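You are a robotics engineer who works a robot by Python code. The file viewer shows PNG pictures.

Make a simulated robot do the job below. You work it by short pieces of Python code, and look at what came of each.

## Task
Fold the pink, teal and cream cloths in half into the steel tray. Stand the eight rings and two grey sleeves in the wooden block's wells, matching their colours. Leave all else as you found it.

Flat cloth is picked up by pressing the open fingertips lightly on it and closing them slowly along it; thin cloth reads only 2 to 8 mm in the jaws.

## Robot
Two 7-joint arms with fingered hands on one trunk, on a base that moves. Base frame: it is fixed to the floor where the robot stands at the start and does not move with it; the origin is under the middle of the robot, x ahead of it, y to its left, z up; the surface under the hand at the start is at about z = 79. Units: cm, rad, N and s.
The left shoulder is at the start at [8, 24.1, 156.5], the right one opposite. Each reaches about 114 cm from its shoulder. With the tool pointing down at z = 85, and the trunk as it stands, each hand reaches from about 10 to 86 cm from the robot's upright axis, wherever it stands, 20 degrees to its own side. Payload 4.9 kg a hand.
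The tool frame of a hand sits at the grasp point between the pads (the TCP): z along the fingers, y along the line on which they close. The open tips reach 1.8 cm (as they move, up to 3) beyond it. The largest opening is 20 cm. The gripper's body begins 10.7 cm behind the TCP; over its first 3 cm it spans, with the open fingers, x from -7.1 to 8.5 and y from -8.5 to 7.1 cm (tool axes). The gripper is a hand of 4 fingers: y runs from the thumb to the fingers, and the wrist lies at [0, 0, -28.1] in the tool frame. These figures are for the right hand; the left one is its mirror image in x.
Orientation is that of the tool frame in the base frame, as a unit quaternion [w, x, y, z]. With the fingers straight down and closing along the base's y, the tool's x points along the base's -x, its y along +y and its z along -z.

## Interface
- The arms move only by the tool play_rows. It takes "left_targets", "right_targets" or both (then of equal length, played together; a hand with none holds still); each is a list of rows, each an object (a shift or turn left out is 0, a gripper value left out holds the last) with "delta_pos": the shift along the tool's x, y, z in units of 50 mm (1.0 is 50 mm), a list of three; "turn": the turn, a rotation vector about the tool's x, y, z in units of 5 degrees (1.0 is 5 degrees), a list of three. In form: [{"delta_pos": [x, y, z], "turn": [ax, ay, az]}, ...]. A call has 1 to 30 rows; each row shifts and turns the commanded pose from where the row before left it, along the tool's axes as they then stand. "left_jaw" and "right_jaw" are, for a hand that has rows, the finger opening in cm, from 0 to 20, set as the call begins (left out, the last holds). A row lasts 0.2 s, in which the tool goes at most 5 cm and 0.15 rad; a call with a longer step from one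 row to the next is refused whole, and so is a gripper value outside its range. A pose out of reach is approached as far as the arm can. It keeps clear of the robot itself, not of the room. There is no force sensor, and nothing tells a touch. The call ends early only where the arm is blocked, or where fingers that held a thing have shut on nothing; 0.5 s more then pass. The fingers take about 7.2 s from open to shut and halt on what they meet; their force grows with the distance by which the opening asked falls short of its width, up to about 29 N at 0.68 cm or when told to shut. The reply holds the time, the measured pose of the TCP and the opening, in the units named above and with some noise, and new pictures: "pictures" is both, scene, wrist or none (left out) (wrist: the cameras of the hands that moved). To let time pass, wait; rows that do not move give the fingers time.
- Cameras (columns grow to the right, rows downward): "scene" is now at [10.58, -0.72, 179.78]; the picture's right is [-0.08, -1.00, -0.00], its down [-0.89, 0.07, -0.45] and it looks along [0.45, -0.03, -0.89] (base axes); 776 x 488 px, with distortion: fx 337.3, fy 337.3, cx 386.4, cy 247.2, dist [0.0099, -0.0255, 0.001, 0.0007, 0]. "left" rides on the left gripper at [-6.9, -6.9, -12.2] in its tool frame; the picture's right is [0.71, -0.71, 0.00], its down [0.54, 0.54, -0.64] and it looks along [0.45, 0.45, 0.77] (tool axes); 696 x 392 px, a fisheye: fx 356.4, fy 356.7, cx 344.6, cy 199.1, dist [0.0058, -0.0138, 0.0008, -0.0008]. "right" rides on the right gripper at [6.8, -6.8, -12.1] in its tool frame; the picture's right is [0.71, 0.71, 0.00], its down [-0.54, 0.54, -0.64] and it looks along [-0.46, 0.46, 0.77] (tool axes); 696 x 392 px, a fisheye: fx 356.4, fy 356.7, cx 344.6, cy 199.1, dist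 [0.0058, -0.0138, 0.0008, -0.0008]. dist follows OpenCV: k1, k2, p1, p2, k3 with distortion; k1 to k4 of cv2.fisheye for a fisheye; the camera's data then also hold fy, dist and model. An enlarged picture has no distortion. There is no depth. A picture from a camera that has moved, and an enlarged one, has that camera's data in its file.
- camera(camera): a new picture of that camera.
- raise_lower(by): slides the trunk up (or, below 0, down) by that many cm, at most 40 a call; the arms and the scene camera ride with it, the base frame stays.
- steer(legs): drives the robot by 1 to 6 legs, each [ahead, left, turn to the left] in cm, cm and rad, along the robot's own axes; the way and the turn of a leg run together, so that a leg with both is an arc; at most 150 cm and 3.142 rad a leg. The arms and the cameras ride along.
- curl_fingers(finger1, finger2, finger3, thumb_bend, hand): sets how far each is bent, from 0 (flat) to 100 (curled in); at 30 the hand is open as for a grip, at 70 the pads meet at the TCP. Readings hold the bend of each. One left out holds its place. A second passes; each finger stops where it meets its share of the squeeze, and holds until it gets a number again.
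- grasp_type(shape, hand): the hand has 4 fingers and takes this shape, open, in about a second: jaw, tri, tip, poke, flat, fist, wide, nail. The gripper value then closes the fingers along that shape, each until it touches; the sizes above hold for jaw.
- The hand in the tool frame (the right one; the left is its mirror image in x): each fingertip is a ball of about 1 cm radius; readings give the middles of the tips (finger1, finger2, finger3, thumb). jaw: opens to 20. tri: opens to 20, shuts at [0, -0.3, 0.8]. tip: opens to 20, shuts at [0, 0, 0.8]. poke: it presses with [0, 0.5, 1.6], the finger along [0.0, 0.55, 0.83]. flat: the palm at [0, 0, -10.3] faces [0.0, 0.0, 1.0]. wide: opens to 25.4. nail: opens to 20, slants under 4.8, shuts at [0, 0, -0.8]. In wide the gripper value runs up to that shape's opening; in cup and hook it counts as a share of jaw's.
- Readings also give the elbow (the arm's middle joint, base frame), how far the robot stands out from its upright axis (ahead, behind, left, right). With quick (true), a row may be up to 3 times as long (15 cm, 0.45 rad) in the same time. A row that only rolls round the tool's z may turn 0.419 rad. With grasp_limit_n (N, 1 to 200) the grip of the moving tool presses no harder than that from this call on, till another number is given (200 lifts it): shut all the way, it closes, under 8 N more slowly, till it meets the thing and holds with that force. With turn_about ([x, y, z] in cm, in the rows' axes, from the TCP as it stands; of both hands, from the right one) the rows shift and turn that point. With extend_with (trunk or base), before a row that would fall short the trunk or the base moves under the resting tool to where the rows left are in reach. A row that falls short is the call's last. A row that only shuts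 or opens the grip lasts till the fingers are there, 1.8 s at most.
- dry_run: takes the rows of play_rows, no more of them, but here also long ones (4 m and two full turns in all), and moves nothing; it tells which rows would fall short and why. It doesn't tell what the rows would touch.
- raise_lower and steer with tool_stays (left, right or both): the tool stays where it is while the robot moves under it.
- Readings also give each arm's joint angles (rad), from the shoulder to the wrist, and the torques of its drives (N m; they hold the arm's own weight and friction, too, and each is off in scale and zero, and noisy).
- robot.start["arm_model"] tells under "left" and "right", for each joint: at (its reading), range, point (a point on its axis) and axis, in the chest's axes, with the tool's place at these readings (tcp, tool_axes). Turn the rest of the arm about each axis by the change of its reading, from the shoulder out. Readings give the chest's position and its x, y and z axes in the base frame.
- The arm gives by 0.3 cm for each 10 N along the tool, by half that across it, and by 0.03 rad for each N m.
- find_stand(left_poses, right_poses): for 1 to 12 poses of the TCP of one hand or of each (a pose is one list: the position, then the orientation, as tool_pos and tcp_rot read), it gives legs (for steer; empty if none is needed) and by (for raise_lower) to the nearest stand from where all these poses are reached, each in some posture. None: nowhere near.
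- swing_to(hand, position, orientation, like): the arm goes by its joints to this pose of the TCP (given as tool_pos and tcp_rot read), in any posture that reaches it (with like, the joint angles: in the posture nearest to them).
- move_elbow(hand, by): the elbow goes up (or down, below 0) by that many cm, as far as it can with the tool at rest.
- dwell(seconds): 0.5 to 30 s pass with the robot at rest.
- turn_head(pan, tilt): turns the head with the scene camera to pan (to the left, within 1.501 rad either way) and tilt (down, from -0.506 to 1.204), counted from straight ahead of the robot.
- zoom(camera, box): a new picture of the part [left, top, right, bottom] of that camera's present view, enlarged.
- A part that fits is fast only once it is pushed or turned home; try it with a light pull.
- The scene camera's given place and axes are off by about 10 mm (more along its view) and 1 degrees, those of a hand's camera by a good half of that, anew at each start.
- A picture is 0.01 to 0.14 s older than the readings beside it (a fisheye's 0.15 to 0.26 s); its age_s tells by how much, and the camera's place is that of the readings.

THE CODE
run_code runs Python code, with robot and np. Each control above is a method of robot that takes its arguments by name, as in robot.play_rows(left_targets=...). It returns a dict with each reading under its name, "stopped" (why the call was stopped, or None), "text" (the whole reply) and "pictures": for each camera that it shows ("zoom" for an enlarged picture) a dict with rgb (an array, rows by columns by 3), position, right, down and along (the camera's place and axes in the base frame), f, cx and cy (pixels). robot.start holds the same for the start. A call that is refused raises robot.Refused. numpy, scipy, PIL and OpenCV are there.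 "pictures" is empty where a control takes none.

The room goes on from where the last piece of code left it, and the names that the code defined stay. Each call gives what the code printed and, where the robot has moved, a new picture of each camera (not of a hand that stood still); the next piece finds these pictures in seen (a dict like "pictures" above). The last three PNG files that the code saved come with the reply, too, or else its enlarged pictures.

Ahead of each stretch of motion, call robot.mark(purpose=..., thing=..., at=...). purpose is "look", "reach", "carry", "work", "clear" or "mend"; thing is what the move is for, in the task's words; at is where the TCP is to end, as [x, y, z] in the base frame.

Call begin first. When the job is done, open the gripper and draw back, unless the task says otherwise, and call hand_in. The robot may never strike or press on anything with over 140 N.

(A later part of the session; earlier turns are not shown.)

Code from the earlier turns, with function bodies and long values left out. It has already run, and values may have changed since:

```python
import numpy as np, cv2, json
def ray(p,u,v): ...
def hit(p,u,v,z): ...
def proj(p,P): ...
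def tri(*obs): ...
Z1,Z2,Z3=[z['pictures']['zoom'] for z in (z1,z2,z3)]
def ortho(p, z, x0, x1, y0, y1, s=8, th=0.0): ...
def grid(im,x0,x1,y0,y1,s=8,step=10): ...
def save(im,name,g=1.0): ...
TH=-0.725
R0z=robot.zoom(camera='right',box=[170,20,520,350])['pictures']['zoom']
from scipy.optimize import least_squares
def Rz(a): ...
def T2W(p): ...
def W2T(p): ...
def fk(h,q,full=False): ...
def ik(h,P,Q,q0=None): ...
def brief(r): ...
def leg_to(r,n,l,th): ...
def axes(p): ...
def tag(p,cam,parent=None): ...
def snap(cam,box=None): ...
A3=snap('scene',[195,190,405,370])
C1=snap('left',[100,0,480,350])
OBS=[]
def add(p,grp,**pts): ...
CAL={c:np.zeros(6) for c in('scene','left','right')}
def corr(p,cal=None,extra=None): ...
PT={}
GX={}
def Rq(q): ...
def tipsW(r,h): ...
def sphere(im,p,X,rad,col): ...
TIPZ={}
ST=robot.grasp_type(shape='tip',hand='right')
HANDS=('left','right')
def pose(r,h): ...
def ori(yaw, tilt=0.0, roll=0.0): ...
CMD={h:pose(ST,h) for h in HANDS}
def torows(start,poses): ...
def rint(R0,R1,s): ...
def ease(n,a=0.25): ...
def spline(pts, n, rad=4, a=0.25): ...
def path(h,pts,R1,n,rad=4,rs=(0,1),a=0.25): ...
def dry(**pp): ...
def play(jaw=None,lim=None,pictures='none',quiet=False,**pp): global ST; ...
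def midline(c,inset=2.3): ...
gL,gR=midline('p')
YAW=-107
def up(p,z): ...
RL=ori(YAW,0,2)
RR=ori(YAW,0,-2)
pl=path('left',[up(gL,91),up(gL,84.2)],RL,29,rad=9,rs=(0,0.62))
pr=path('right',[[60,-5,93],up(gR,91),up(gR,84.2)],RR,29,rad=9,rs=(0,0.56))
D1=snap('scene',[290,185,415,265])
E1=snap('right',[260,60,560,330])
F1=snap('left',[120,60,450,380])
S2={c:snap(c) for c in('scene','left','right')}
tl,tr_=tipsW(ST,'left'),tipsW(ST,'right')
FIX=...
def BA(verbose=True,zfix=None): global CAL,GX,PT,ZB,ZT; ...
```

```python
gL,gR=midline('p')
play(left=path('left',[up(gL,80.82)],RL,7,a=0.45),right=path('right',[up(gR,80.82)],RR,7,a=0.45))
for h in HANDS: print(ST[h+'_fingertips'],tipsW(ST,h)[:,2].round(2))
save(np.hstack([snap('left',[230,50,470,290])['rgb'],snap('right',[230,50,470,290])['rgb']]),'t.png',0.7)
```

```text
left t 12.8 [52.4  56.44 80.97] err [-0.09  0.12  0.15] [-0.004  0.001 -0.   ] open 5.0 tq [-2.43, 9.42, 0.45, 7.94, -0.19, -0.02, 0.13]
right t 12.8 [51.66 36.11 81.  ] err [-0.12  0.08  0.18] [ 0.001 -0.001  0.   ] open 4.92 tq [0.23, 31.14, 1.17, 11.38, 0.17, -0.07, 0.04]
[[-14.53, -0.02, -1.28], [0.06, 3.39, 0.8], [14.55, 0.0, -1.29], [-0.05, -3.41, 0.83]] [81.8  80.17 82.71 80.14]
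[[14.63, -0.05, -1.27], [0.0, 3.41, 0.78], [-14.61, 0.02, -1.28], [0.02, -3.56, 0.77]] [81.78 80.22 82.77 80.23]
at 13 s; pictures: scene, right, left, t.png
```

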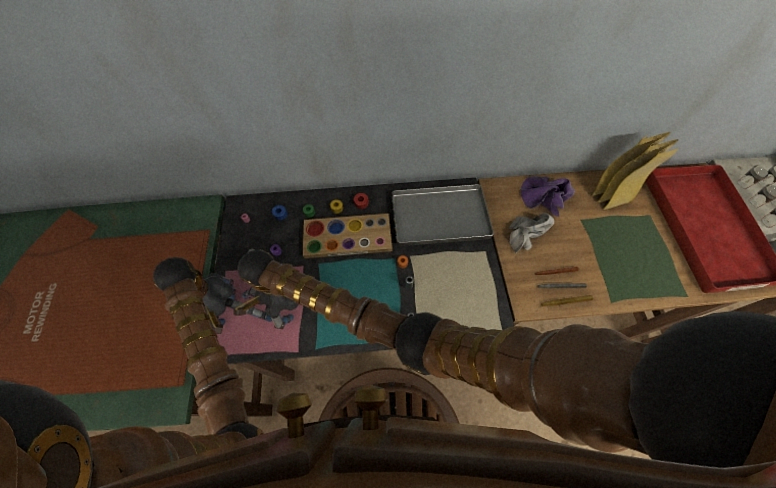

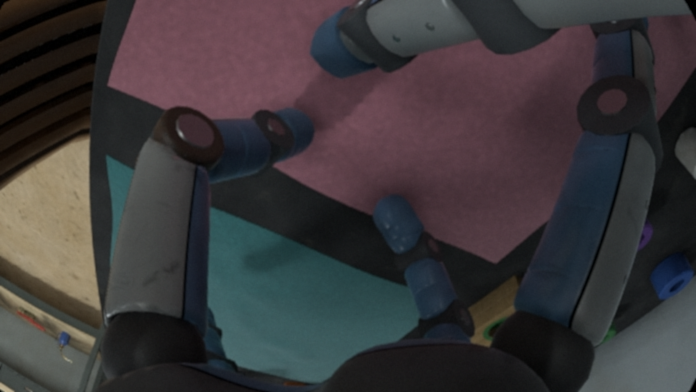

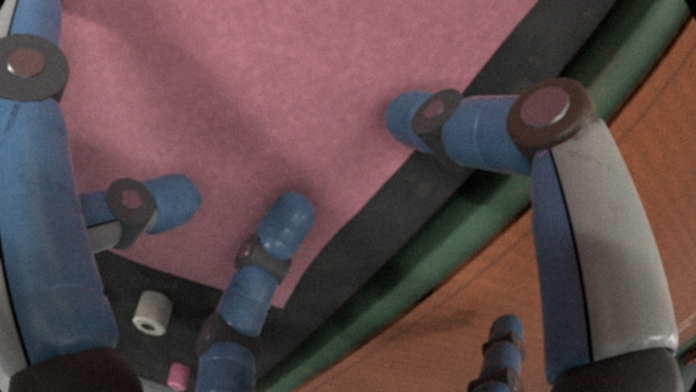

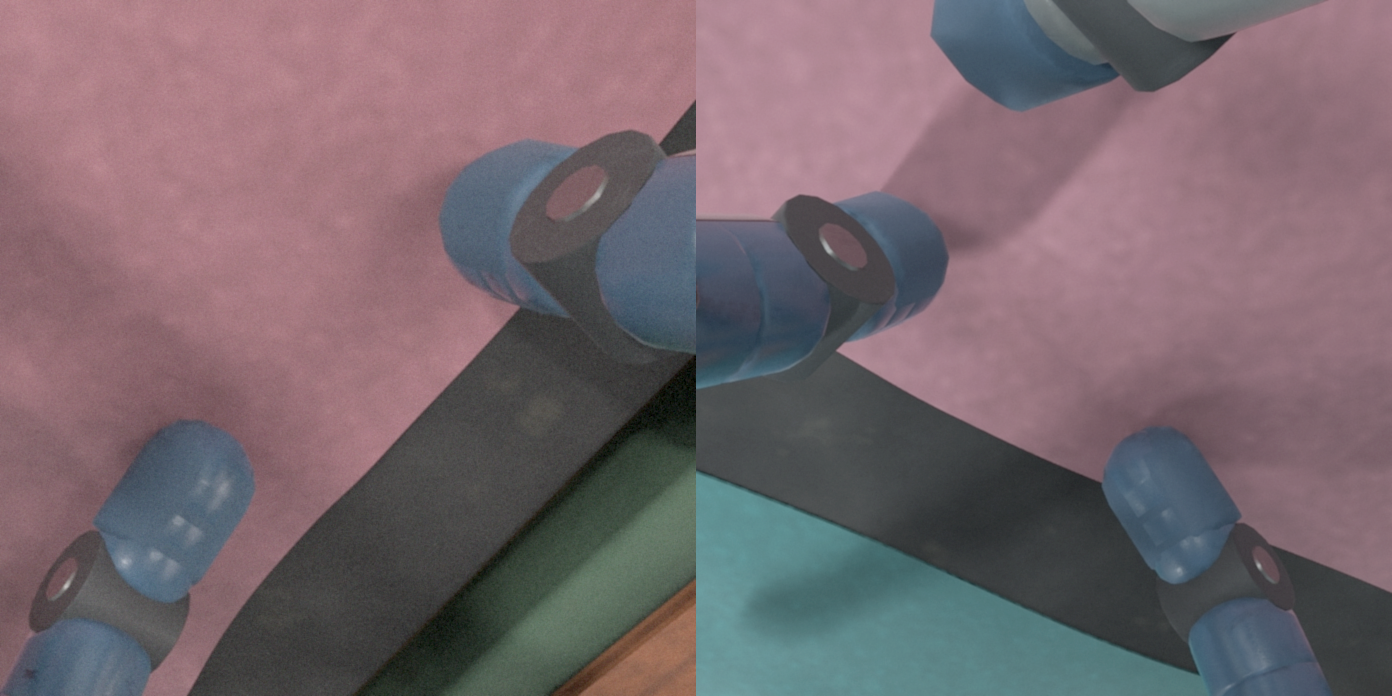

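```python
def hold(h,n): return [CMD[h]]*n
play(left=hold('left',10),right=hold('right',10),jaw=0)
for h in HANDS: print(ST[h+'_fingertips'],ST[h+'_bend'])
save(np.hstack([snap('left',[200,20,500,320])['rgb'],snap('right',[200,20,500,320])['rgb']]),'t.png',0.7)
```

```text
left t 18.9 [52.42 56.5  80.97] err [-0.08  0.18  0.15] [ 0.003 -0.004  0.   ] open 0.85 tq [-1.65, 7.39, 0.98, 7.67, 0.11, -0.38, 0.02]
right t 18.9 [51.67 36.11 80.95] err [-0.11  0.08  0.13] [ 0.001 -0.001  0.   ] open 0.0 tq [-0.15, 32.11, 1.34, 11.31, 0.04, -0.16, 0.06]
[[-12.21, 0.02, 0.39], [0.0, -0.52, 0.62], [12.08, 0.03, 0.37], [-0.04, -2.19, 0.7]] [20.0, 73.0, 23.0, 64.0]
[[11.67, 0.0, 0.56], [0.01, 1.38, 0.85], [-11.63, 0.04, 0.64], [0.01, 0.17, 0.84]] [26.0, 69.0, 26.0, 70.0]
at 19 s; pictures: scene, right, left, t.png
```

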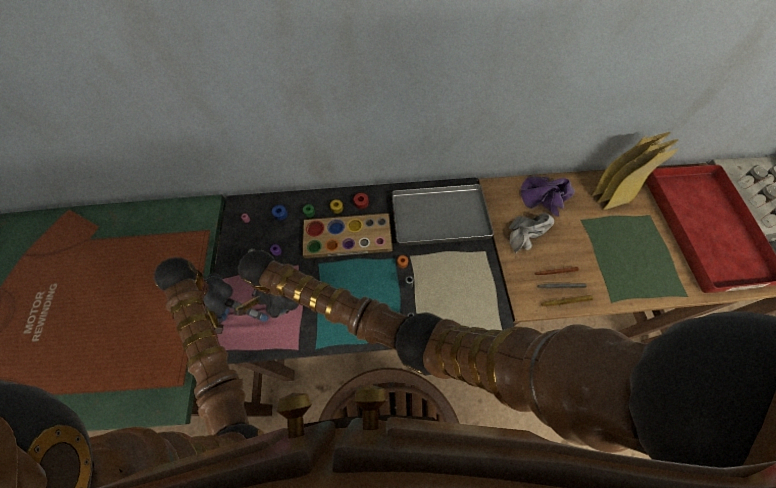

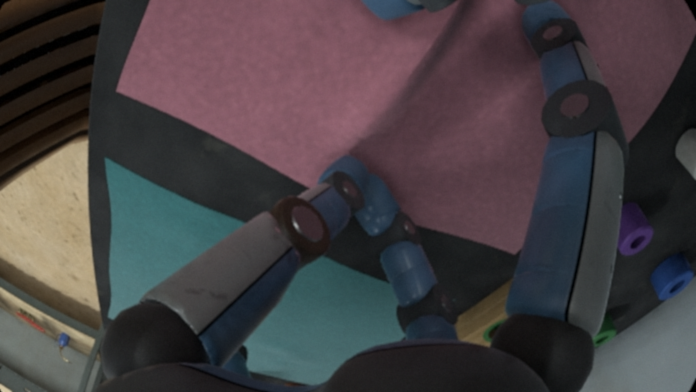

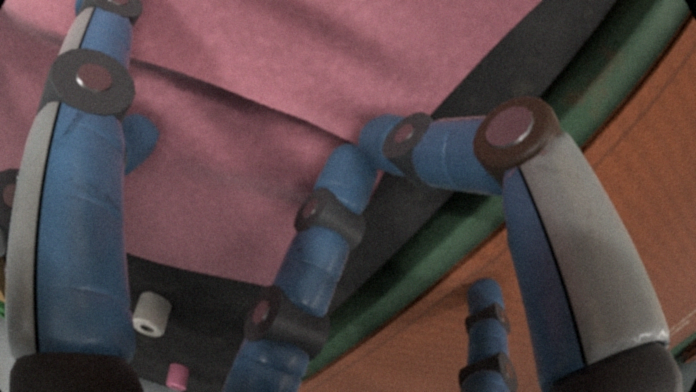

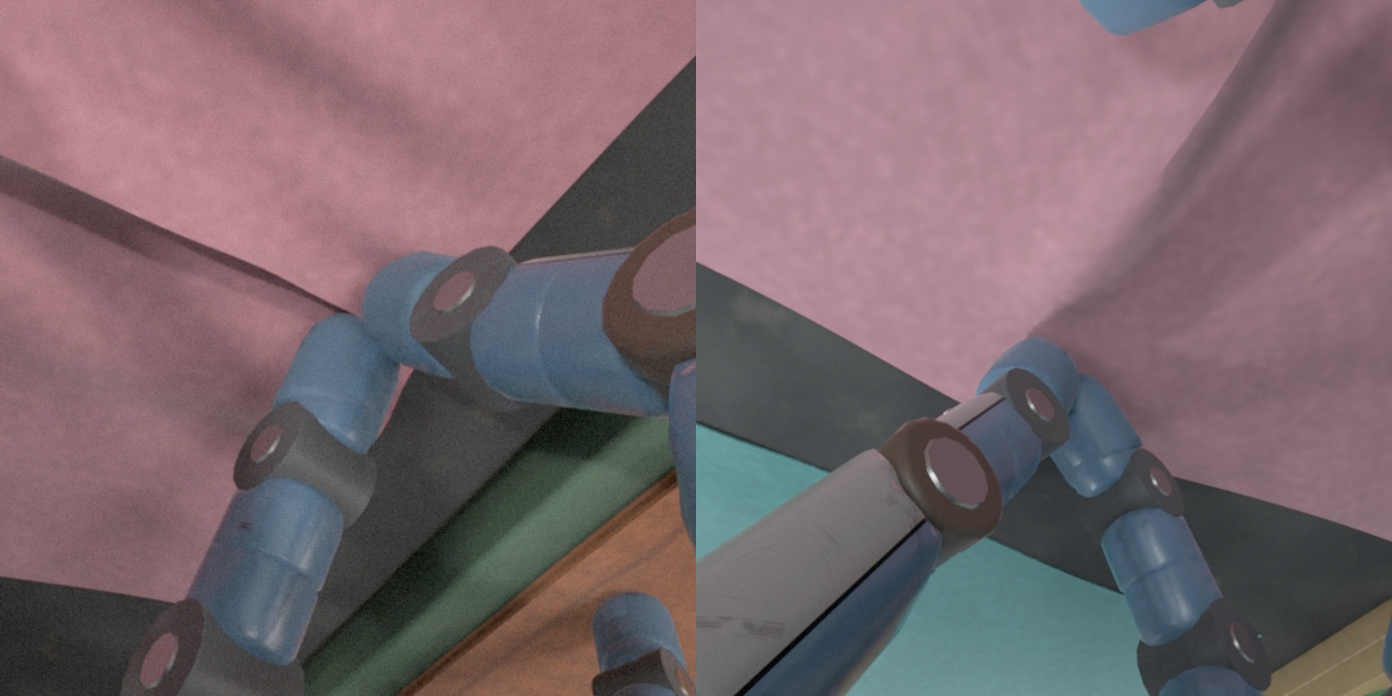

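```python
print(ST['text'])
zz=snap('scene',[195,250,325,365]);save(zz['rgb'],'z.png',0.7)
save(np.hstack([snap('left',[300,90,420,210])['rgb'],snap('right',[300,120,420,240])['rgb']]),'t.png',0.6)
```

```text
clock: 18.9
left_tool_pos: [76.7, 7.53, 80.97]
left_tcp_rot: [-0.004, 0.962, 0.271, 0.019]
left_opening: 0.85
left_shape: tip
left_bend: [20.0, 73.0, 23.0, 64.0]
left_fingertips: [[-12.21, 0.02, 0.39], [0.0, -0.52, 0.62], [12.08, 0.03, 0.37], [-0.04, -2.19, 0.7]]
left_joint angles: [0.143, -0.12, 0.321, 1.728, 0.01, -1.583, -0.749]
left_joint torques: [-1.65, 7.39, 0.98, 7.67, 0.11, -0.38, 0.02]
left_elbow: [35.5, 18.0, 111.6]
right_tool_pos: [62.62, -7.24, 80.95]
right_tcp_rot: [0.005, 0.962, 0.271, -0.016]
right_opening: 0.0
right_shape: tip
right_bend: [26.0, 69.0, 26.0, 70.0]
right_fingertips: [[11.67, 0.0, 0.56], [0.01, 1.38, 0.85], [-11.63, 0.04, 0.64], [0.01, 0.17, 0.84]]
right_joint angles: [-0.752, 0.375, -0.302, 1.136, 0.099, -1.525, 1.314]
right_joint torques: [-0.15, 32.11, 1.34, 11.31, 0.04, -0.16, 0.06]
right_elbow: [23.8, -18.1, 116.3]
left joints allow a turn about the tool's z of: [2.269, -3.665]
right joints allow a turn about the tool's z of: [1.745, -4.887]
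trunk travel left (down, up): [-58.2, 25.8]
robot x, y, heading: [14.12, 3.74, -0.738]
stands out: [51.0, 30.0, 58.0, 35.0]
chest position: [14.38, 3.56, 156.45]
chest axes: [[0.7425, -0.6698, -0.0022], [0.6698, 0.7425, -0.0018], [0.0029, -0.0002, 1.0]]
head pan, tilt: [-0.077, 1.103]
at 19 s; pictures: z.png, t.png
```

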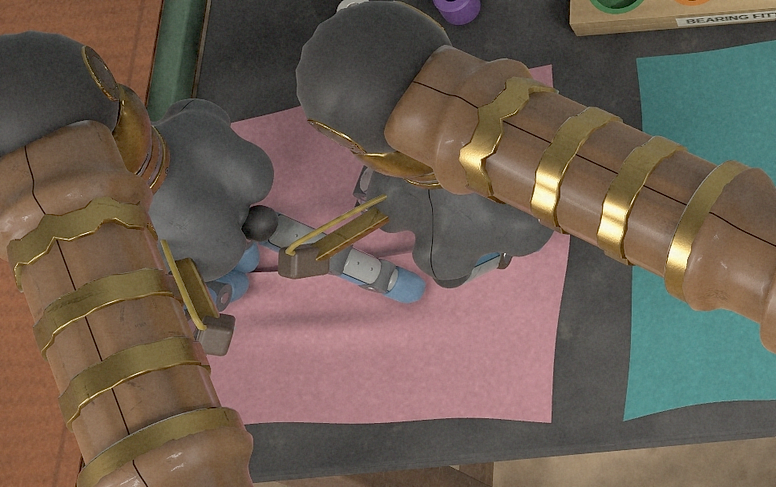

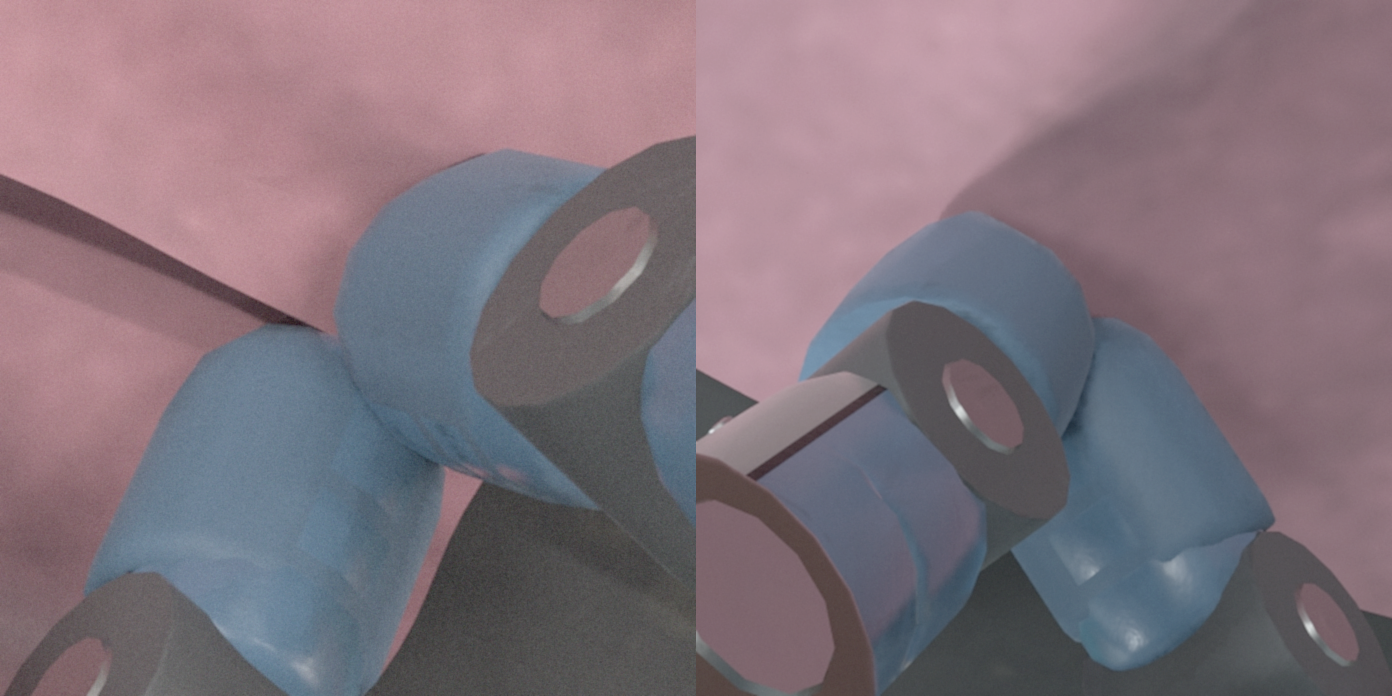

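```python
print(W2T(hit(corr(zz),552,421,ZT)),W2T(hit(corr(zz),552,65,ZT)))
robot.mark(purpose='work',thing='pink cloth',at=T2W(up(gL,98)).tolist())
play(left=path('left',[up(gL,83.5)],RL,5,a=0.45),right=path('right',[up(gR,83.5)],RR,5,a=0.45))
for h in HANDS: print(ST[h+'_fingertips'],ST[h+'_bend'])
save(np.hstack([snap('left',[200,20,500,320])['rgb'],snap('right',[200,20,500,320])['rgb']]),'t.png',0.7)
```

```text
[38.84281094 34.65642055 79.15302096] [65.53723857 34.96256221 79.15302096]
STOPPED stopped in row 5 (left hand): the held thing left the tool; the commanded pose is now the measured one clock: 20.5
left_tool_pos: [76.61, 7.49, 83.56]
left_tcp_rot: [-0.003, 0.963, 0.271, 0.015]
left_opening: 0.0
left_shape: tip
left_bend: [0.0, 71.0, 0.0, 69.0]
left_fingertips: [[-14.23, -0.08, -0.91], [-0.01, 0.62, 0.82], [14.44, -0.03, -1.13], [-0.02, -1.23, 0.83]]
left_joint angles: [0.147, -0.12, 0.325, 1.791, 0.017, -1.651, -0.754]
left_joint torques: [-1.37, 9.76, 0.87, 8.57, -0.27, -0.01, 0.11]
left_elbow: [35.5, 18.1, 111.6]
right_tool_pos: [62.63, -7.19, 83.6]
right_tcp_rot: [0.005, 0.962, 0.271, -0.016]
right_opening: 0.55
right_shape: tip
right_bend: [24.0, 69.0, 24.0, 70.0]
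right_fingertips: [[11.91, -0.01, 0.49], [0.01, 1.32, 0.66], [-11.78, -0.07, 0.53], [-0.02, -0.62, 0.67]]
right_joint angles: [-0.747, 0.367, -0.3, 1.215, 0.096, -1.595, 1.314]
right_joint torques: [-0.37, 32.97, 1.53, 11.96, 0.17, -0.13, 0.09]
right_elbow: [23.5, -18.2, 116.1]
left joints allow a turn about the tool's z of: [2.269, -3.84]
right joints allow a turn about the tool's z of: [1.745, -4.887]
trunk travel left (down, up): [-58.2, 25.8]
robot x, y, heading: [14.12, 3.74, -0.738]
stands out: [51.0, 30.0, 60.0, 35.0]
chest position: [14.42, 3.55, 156.45]
chest axes: [[0.7425, -0.6698, -0.0025], [0.6698, 0.7425, -0.0019], [0.0031, -0.0002, 1.0]]
head pan, tilt: [-0.077, 1.103]
stopped in row 5 (left hand): the held thing left the tool; the commanded pose is now the measured one
left t 20.5 [52.38 56.41 83.56] err [-0.12  0.09  0.06] [-0.005 -0.001 -0.   ] open 0.0 tq [-1.37, 9.76, 0.87, 8.57, -0.27, -0.01, 0.11]
right t 20.5 [51.65 36.15 83.6 ] err [-0.13  0.12  0.1 ] [ 0.001 -0.001  0.   ] open 0.55 tq [-0.37, 32.97, 1.53, 11.96, 0.17, -0.13, 0.09]
[[-14.23, -0.08, -0.91], [-0.01, 0.62, 0.82], [14.44, -0.03, -1.13], [-0.02, -1.23, 0.83]] [0.0, 71.0, 0.0, 69.0]
[[11.91, -0.01, 0.49], [0.01, 1.32, 0.66], [-11.78, -0.07, 0.53], [-0.02, -0.62, 0.67]] [24.0, 69.0, 24.0, 70.0]
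at 20 s; pictures: scene, right, left, t.png
```

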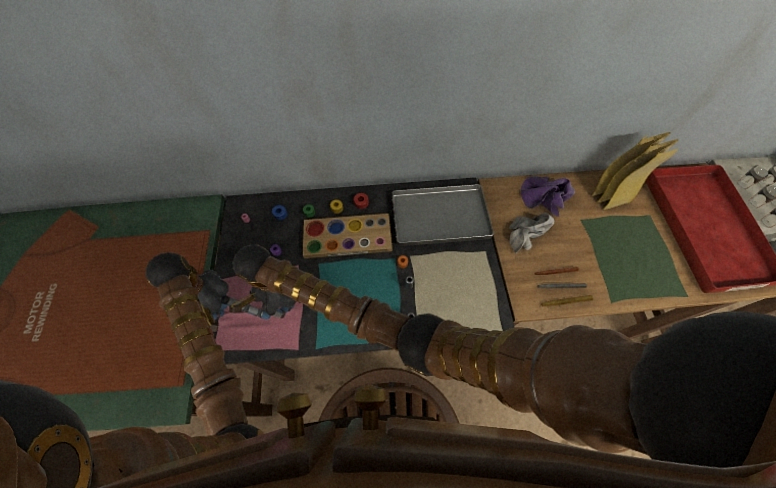

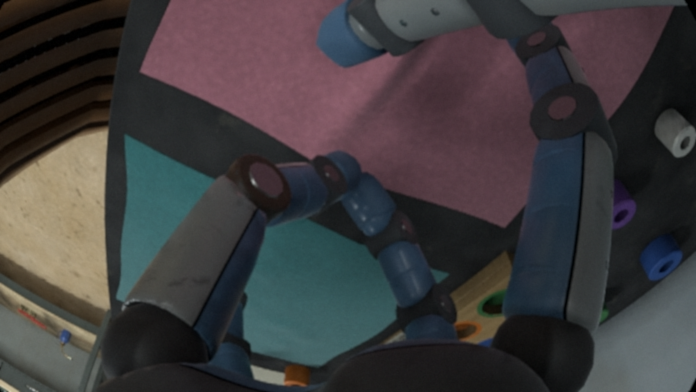

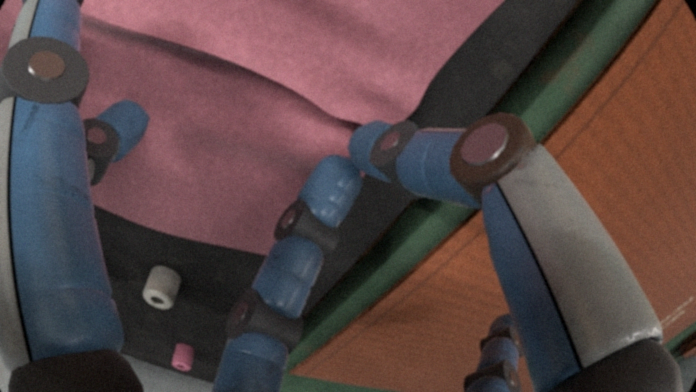

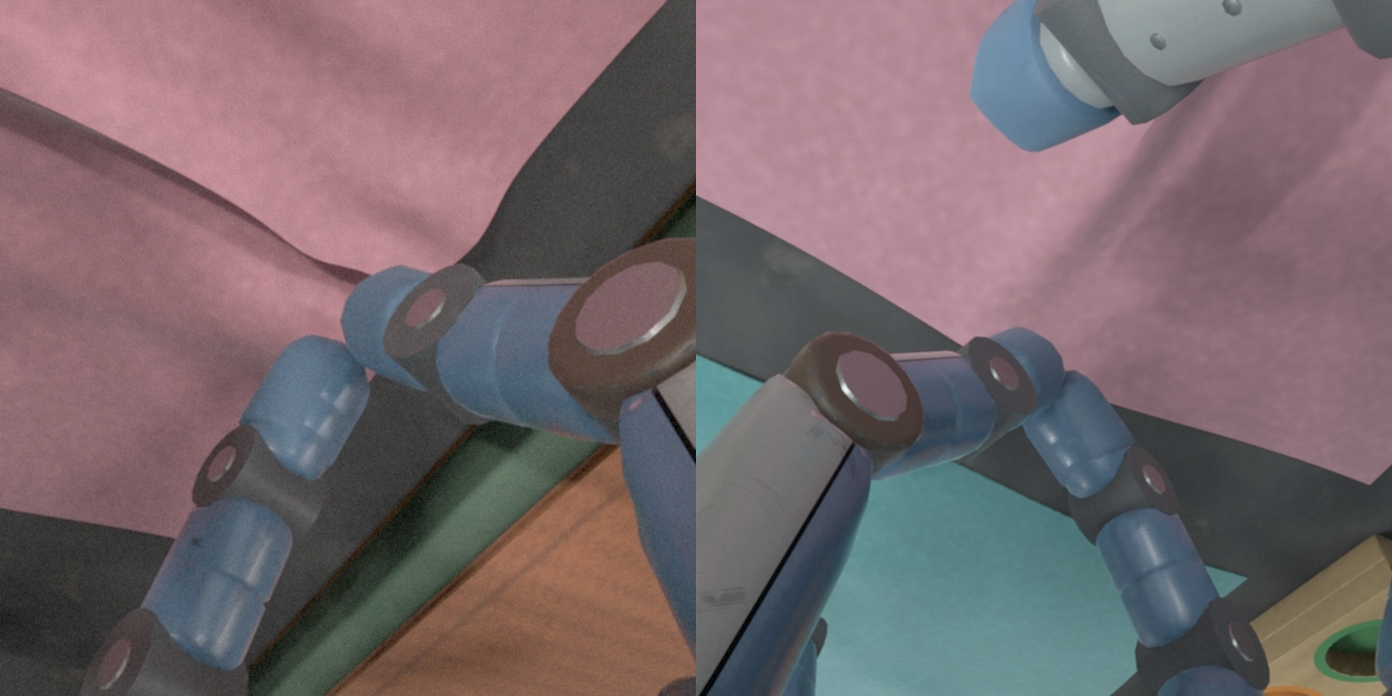

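```python
robot.mark(purpose='mend',thing='pink cloth',at=T2W(up(gL,81)).tolist())
zz=snap('scene',[195,250,325,365]);save(zz['rgb'],'z.png',0.7)
l_=snap('left',[80,0,480,300]);r_=snap('right',[120,0,680,260])
save(np.hstack([l_['rgb'],r_['rgb']]),'t.png',0.7)
ims=[grid(ortho(corr(p),ZT,35,70,30,63,14,TH),35,70,30,63,14,5) for p in (zz,snap('left'),snap('right'))]
save(np.hstack(ims),'o.png',0.7)
```

```text
at 20 s; pictures: z.png, t.png, o.png
```

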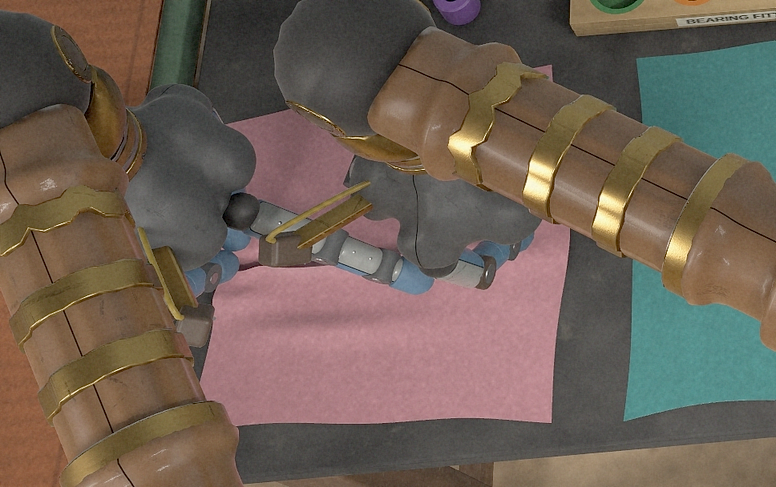

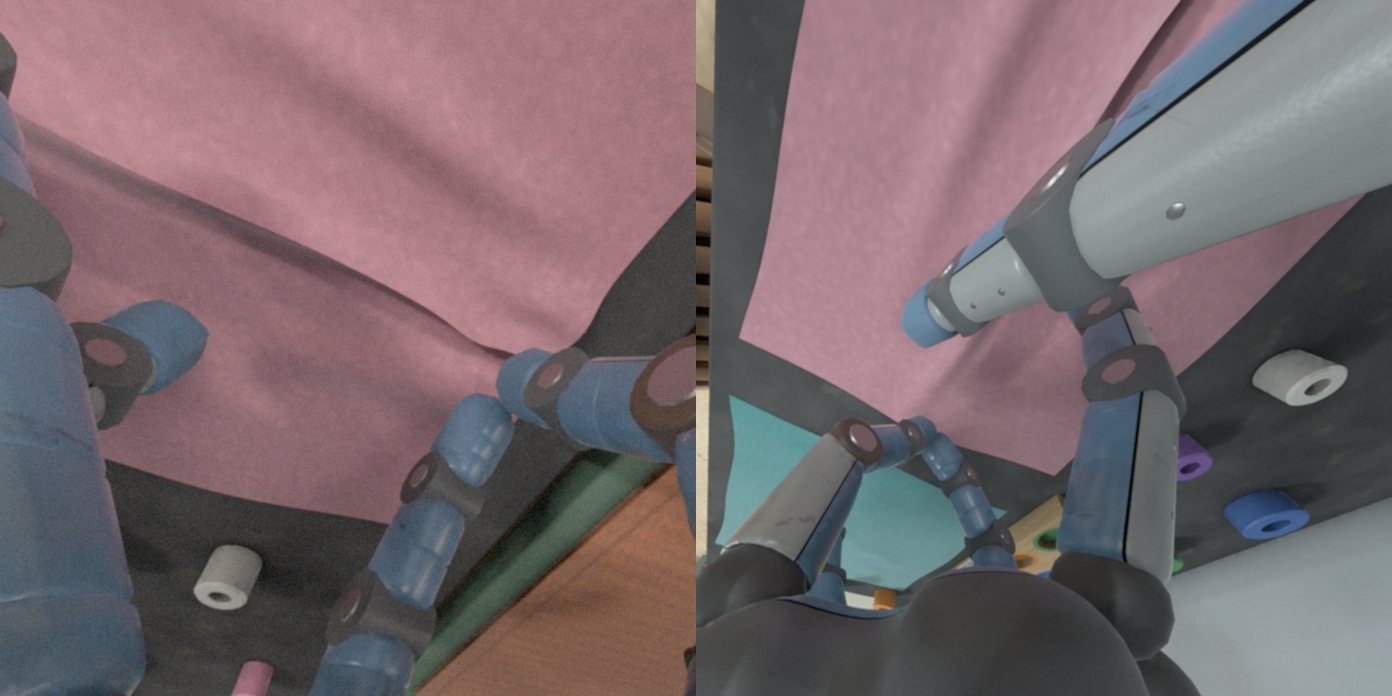

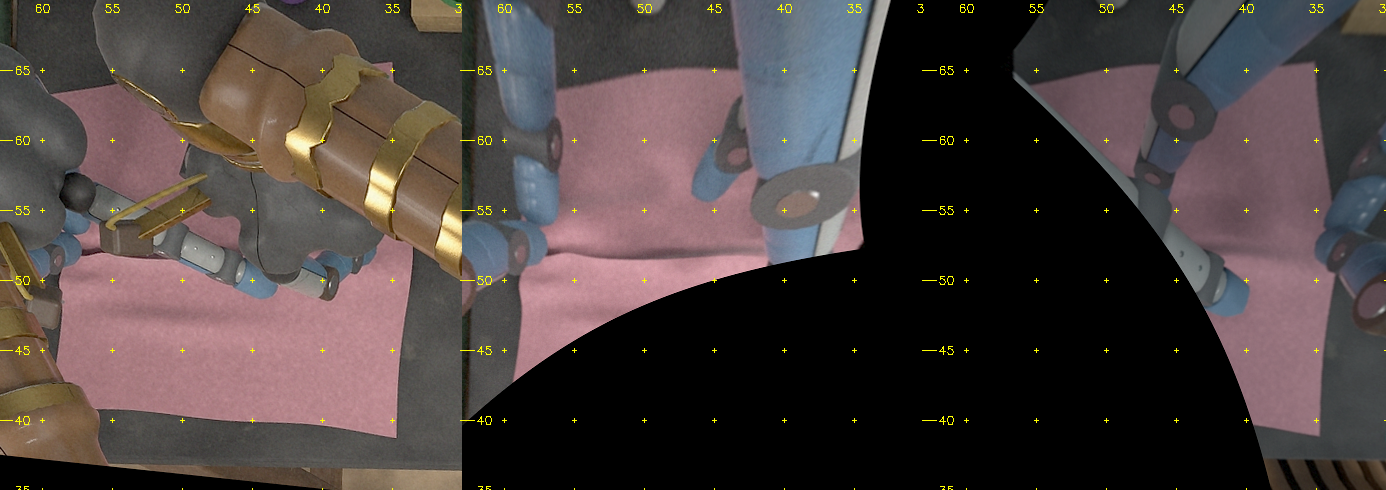

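```python
for i in range(2):
    ST=robot.dwell(seconds=0.5)
    for h in HANDS: print(h,ST[h+'_opening'],ST[h+'_fingertips'],ST[h+'_bend'],pose(ST,h)[0].round(2),ST[h+'_joint torques'])
save(np.hstack([snap('left',[300,80,440,220])['rgb'],snap('right',[290,110,430,250])['rgb']]),'t.png',0.6)
```

```text
left 0.0 [[-13.6, 0.01, -0.4], [-0.03, 0.63, 0.98], [13.48, -0.01, -0.4], [-0.08, -0.96, 0.87]] [11.0, 71.0, 11.0, 70.0] [52.36 56.41 83.55] [-1.42, 10.57, 0.7, 9.08, -0.3, -0.04, 0.11]
right 0.0 [[14.61, -0.01, -1.31], [0.01, 1.2, 0.88], [-14.53, 0.05, -1.31], [0.04, -0.8, 0.83]] [0.0, 69.0, 0.0, 70.0] [51.65 36.15 83.6 ] [-0.27, 33.27, 1.4, 11.94, 0.11, -0.07, 0.09]
left 0.0 [[-13.8, -0.02, -0.55], [-0.03, 0.6, 0.75], [13.48, -0.01, -0.4], [0.03, -1.01, 0.87]] [10.0, 71.0, 11.0, 70.0] [52.37 56.42 83.55] [-0.91, 9.88, 1.0, 8.44, -0.24, 0.05, 0.0]
right 0.0 [[14.05, 0.01, -0.72], [-0.03, 0.68, 0.63], [-13.88, 0.0, -0.76], [-0.03, -0.53, 0.56]] [0.0, 71.0, 10.0, 70.0] [51.65 36.15 83.59] [-0.22, 32.76, 1.22, 12.08, 0.17, -0.05, 0.1]
at 21 s; pictures: scene, right, t.png
```

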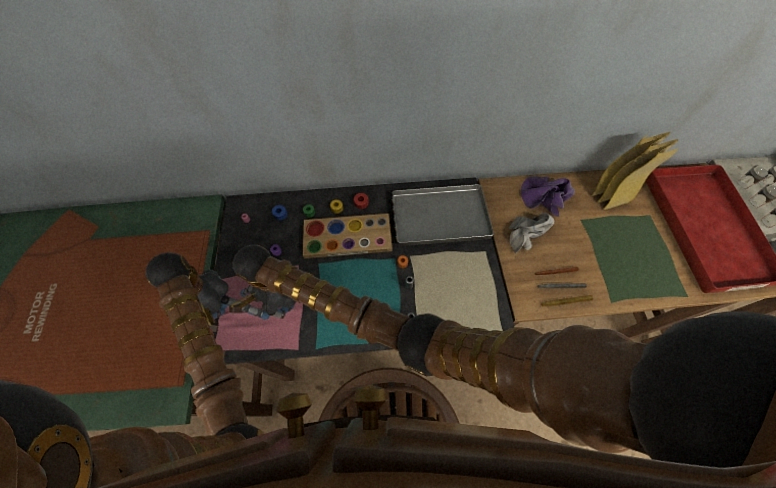

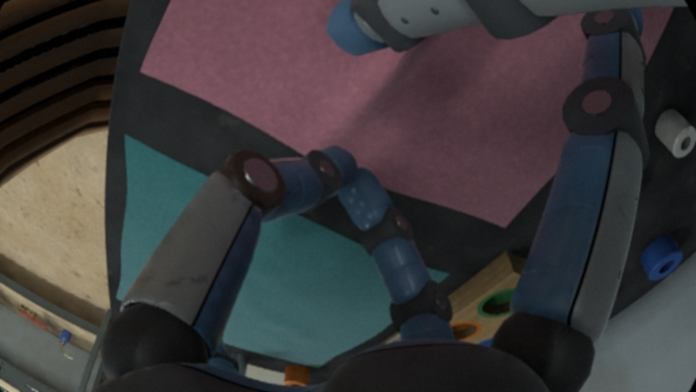

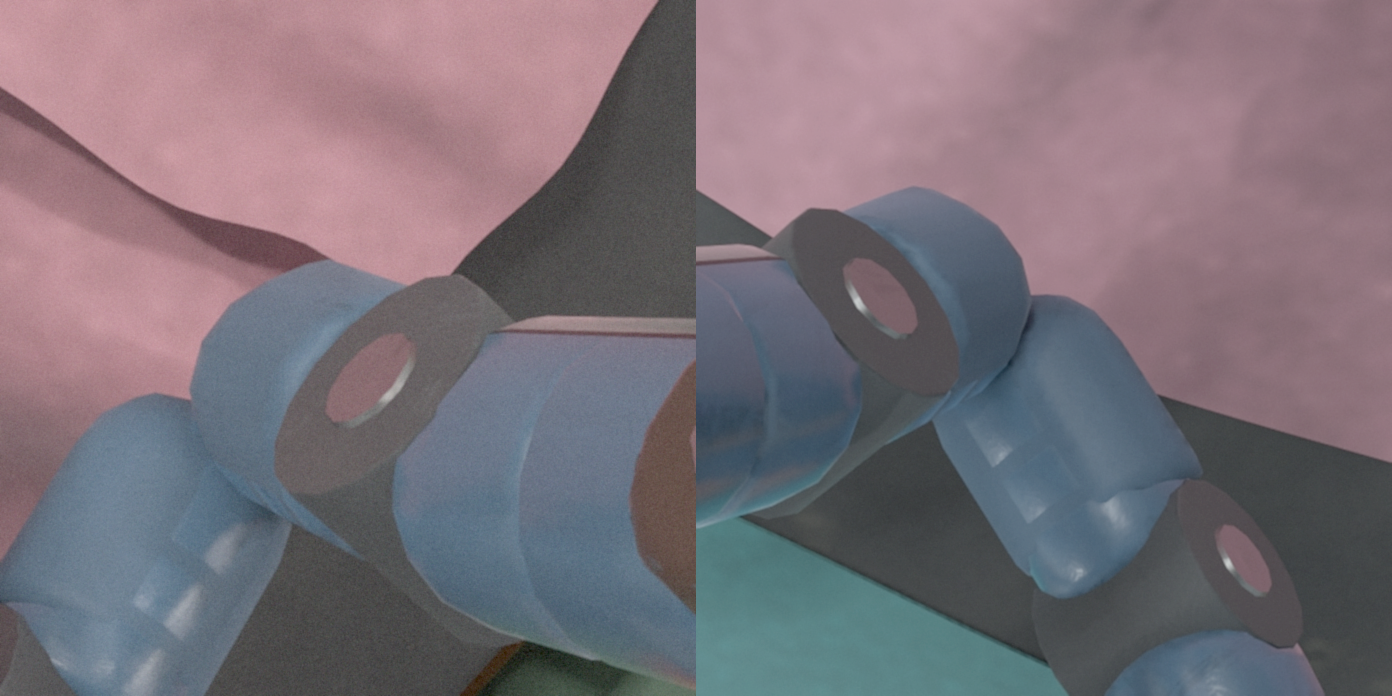

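```python
for h in HANDS: CMD[h]=pose(ST,h)
YAW=-102.5
RL=ori(YAW,0,2);RR=ori(YAW,0,-2)
gL=np.array([52.05,55.7,0]);gR=np.array([52.25,36.7,0])
pl=path('left',[up(gL,83.2)],RL,14,a=0.4);pr=path('right',[up(gR,83.2)],RR,14,a=0.4)
s=ease(7,0.45)
pl+=[(up(gL,83.2+(80.76-83.2)*x),RL) for x in s];pr+=[(up(gR,83.2+(80.72-83.2)*x),RR) for x in s]
robot.mark(purpose='mend',thing='pink cloth',at=T2W(up(gL,80.8)).tolist())
play(left=pl,right=pr,jaw={'left':9,'right':11})
for h in HANDS: print(ST[h+'_fingertips'],tipsW(ST,h)[:,2].round(2))
```

```text
left t 26.2 [52.07 55.71 80.95] err [0.02 0.01 0.19] [ 0.003 -0.     0.001] open 8.99 tq [-1.72, 8.72, 0.72, 8.32, -0.13, -0.17, 0.11]
right t 26.2 [52.32 36.7  80.92] err [0.07 0.   0.2 ] [ 0.005 -0.006 -0.003] open 11.1 tq [-0.53, 30.72, 1.28, 10.02, 0.56, 0.09, 0.09]
[[-14.65, -0.03, -1.32], [-0.02, 5.45, 0.8], [14.23, -0.03, -1.01], [0.05, -5.5, 0.82]] [81.71 80.15 82.5  80.13]
[[14.54, 0.01, -1.24], [-0.02, 6.52, 0.81], [-14.61, 0.0, -1.37], [0.01, -6.52, 0.83]] [81.74 80.15 82.71 80.06]
at 26 s; pictures: scene, right, left
```

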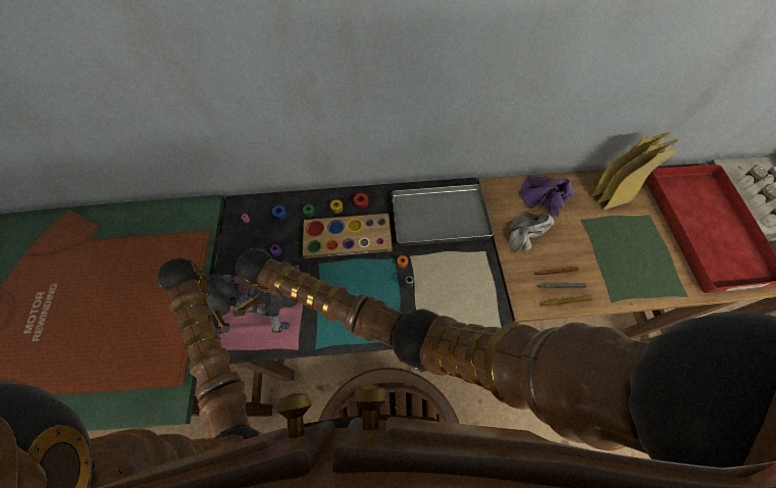

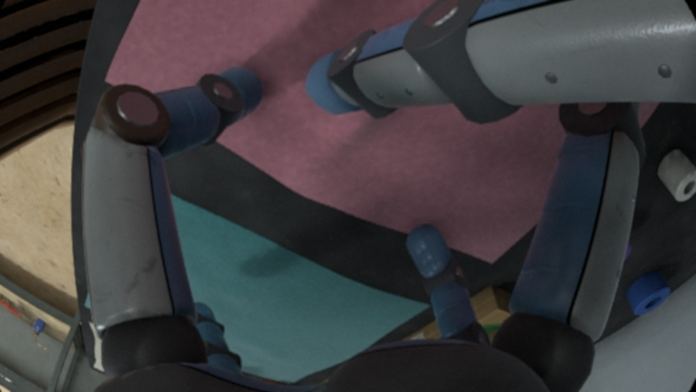

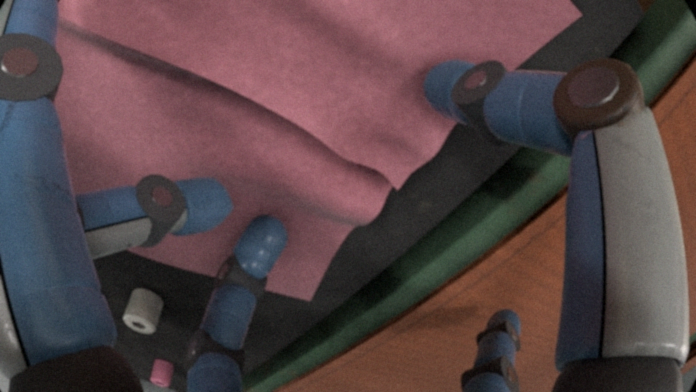

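```python
play(left=hold('left',14),right=hold('right',14),jaw=1.6)
for h in HANDS: print(ST[h+'_fingertips'],ST[h+'_bend'])
save(np.hstack([snap('left',[200,20,500,320])['rgb'],snap('right',[200,20,500,320])['rgb']]),'t.png',0.7)
```

```text
STOPPED stopped in row 1 (left hand): the held thing left the tool; the commanded pose is now the measured one clock: 28.0
left_tool_pos: [75.95, 7.04, 80.76]
left_tcp_rot: [-0.006, 0.951, 0.309, 0.016]
left_opening: 10.43
left_shape: tip
left_bend: [2.0, 72.0, 8.0, 62.0]
left_fingertips: [[-13.94, -0.01, -0.78], [0.0, 1.04, 0.23], [13.87, 0.05, -0.69], [-0.02, -2.83, 0.48]]
left_joint angles: [0.143, -0.131, 0.304, 1.735, 0.009, -1.585, -0.653]
left_joint torques: [-1.15, 8.85, 1.11, 9.54, -0.18, -0.11, 0.0]
left_elbow: [35.1, 18.2, 111.6]
right_tool_pos: [63.48, -7.24, 80.66]
right_tcp_rot: [0.004, 0.951, 0.307, -0.014]
right_opening: 5.11
right_shape: tip
right_bend: [1.0, 65.0, 0.0, 66.0]
right_fingertips: [[13.78, 0.02, -0.67], [0.04, 3.01, 0.02], [-13.76, 0.05, -0.6], [-0.01, -0.75, -0.21]]
right_joint angles: [-0.75, 0.398, -0.311, 1.098, 0.11, -1.506, 1.241]
right_joint torques: [-1.1, 33.1, 1.0, 12.2, 0.08, 0.02, 0.12]
right_elbow: [24.7, -18.0, 116.8]
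left joints allow a turn about the tool's z of: [2.443, -3.665]
right joints allow a turn about the tool's z of: [1.92, -4.538]
trunk travel left (down, up): [-58.2, 25.8]
robot x, y, heading: [14.12, 3.74, -0.738]
stands out: [53.0, 30.0, 59.0, 35.0]
chest position: [14.46, 3.52, 156.43]
chest axes: [[0.7424, -0.67, -0.0028], [0.67, 0.7424, -0.0019], [0.0034, -0.0004, 1.0]]
head pan, tilt: [-0.077, 1.103]
stopped in row 1 (left hand): the held thing left the tool; the commanded pose is now the measured one
left t 28.0 [52.18 55.63 80.76] err [ 0.13 -0.07  0.  ] [-0.     0.002  0.001] open 10.43 tq [-1.15, 8.85, 1.11, 9.54, -0.18, -0.11, 0.0]
right t 28.0 [52.32 36.68 80.66] err [ 0.07 -0.02 -0.06] [ 0.006 -0.    -0.003] open 5.11 tq [-1.1, 33.1, 1.0, 12.2, 0.08, 0.02, 0.12]
[[-13.94, -0.01, -0.78], [0.0, 1.04, 0.23], [13.87, 0.05, -0.69], [-0.02, -2.83, 0.48]] [2.0, 72.0, 8.0, 62.0]
[[13.78, 0.02, -0.67], [0.04, 3.01, 0.02], [-13.76, 0.05, -0.6], [-0.01, -0.75, -0.21]] [1.0, 65.0, 0.0, 66.0]
at 29 s; pictures: scene, right, left, t.png
```

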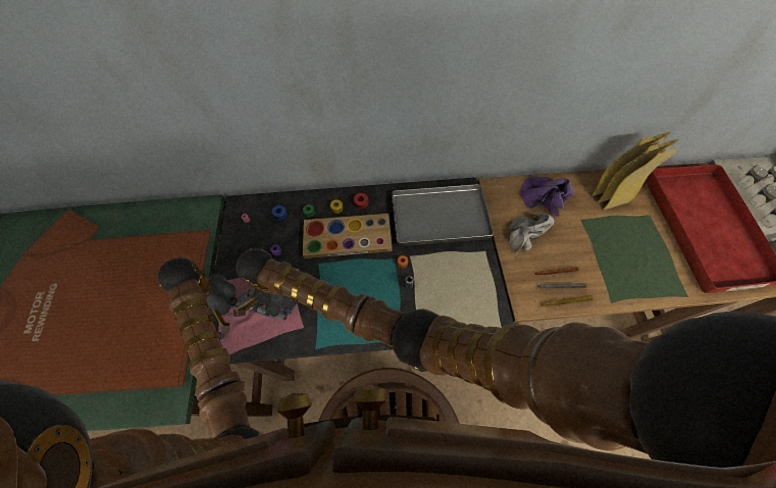

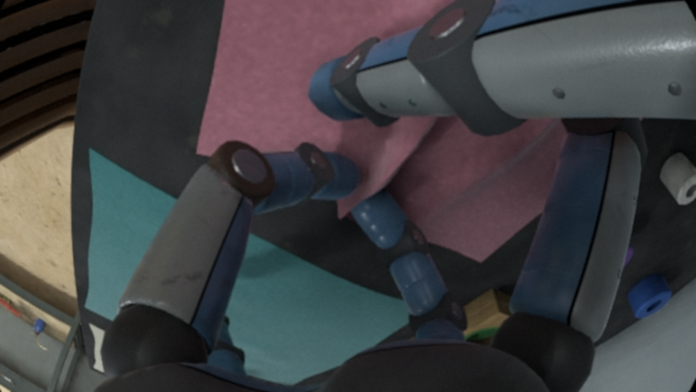

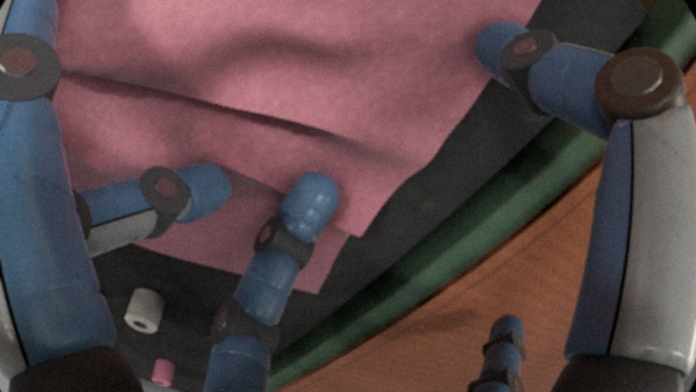

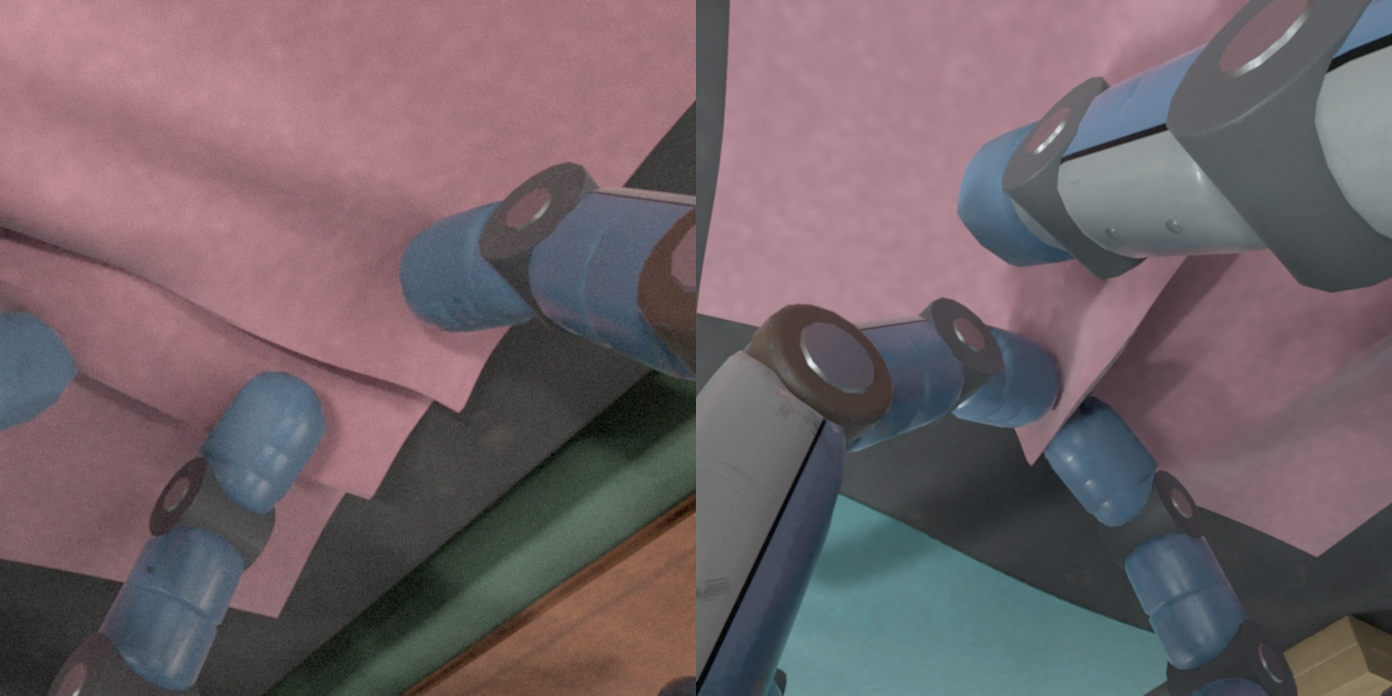

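```python
for i in range(2):
    ST=robot.dwell(seconds=0.5)
    for h in HANDS: print(ST['clock'],h,ST[h+'_opening'],ST[h+'_fingertips'],ST[h+'_bend'],pose(ST,h)[0].round(2),ST[h+'_joint torques'])
save(np.hstack([snap('left',[200,20,500,320])['rgb'],snap('right',[200,20,500,320])['rgb']]),'t.png',0.7)
zz=snap('scene',[195,250,325,365]);save(zz['rgb'],'z.png',0.7)
```

```text
33.2 left 1.7 [[-14.55, -0.06, -1.39], [0.09, 1.66, 0.75], [14.6, -0.04, -1.32], [0.01, -1.6, 0.67]] [0.0, 68.0, 0.0, 67.0] [52.12 55.65 80.86] [-1.27, 8.82, 0.93, 8.99, -0.16, 0.07, 0.04]
33.2 right 1.26 [[14.38, -0.08, -1.09], [0.02, 2.39, 0.68], [-14.37, 0.01, -1.11], [0.13, -0.19, 0.49]] [0.0, 65.0, 0.0, 70.0] [52.28 36.69 80.83] [-0.73, 31.21, 1.31, 10.75, 0.22, 0.2, 0.07]
33.7 left 1.55 [[-14.55, -0.06, -1.39], [0.02, 1.51, 0.79], [14.6, -0.04, -1.32], [-0.06, -1.66, 0.78]] [0.0, 68.0, 0.0, 67.0] [52.14 55.62 80.92] [-1.35, 8.2, 0.53, 8.36, -0.22, 0.0, 0.02]
33.7 right 1.26 [[14.38, -0.08, -1.09], [0.02, 2.39, 0.68], [-14.37, 0.01, -1.11], [0.13, -0.19, 0.49]] [0.0, 65.0, 0.0, 70.0] [52.28 36.69 80.83] [-0.44, 31.52, 1.11, 10.67, 0.2, 0.13, 0.12]
at 34 s; pictures: scene, right, left, t.png, z.png
```

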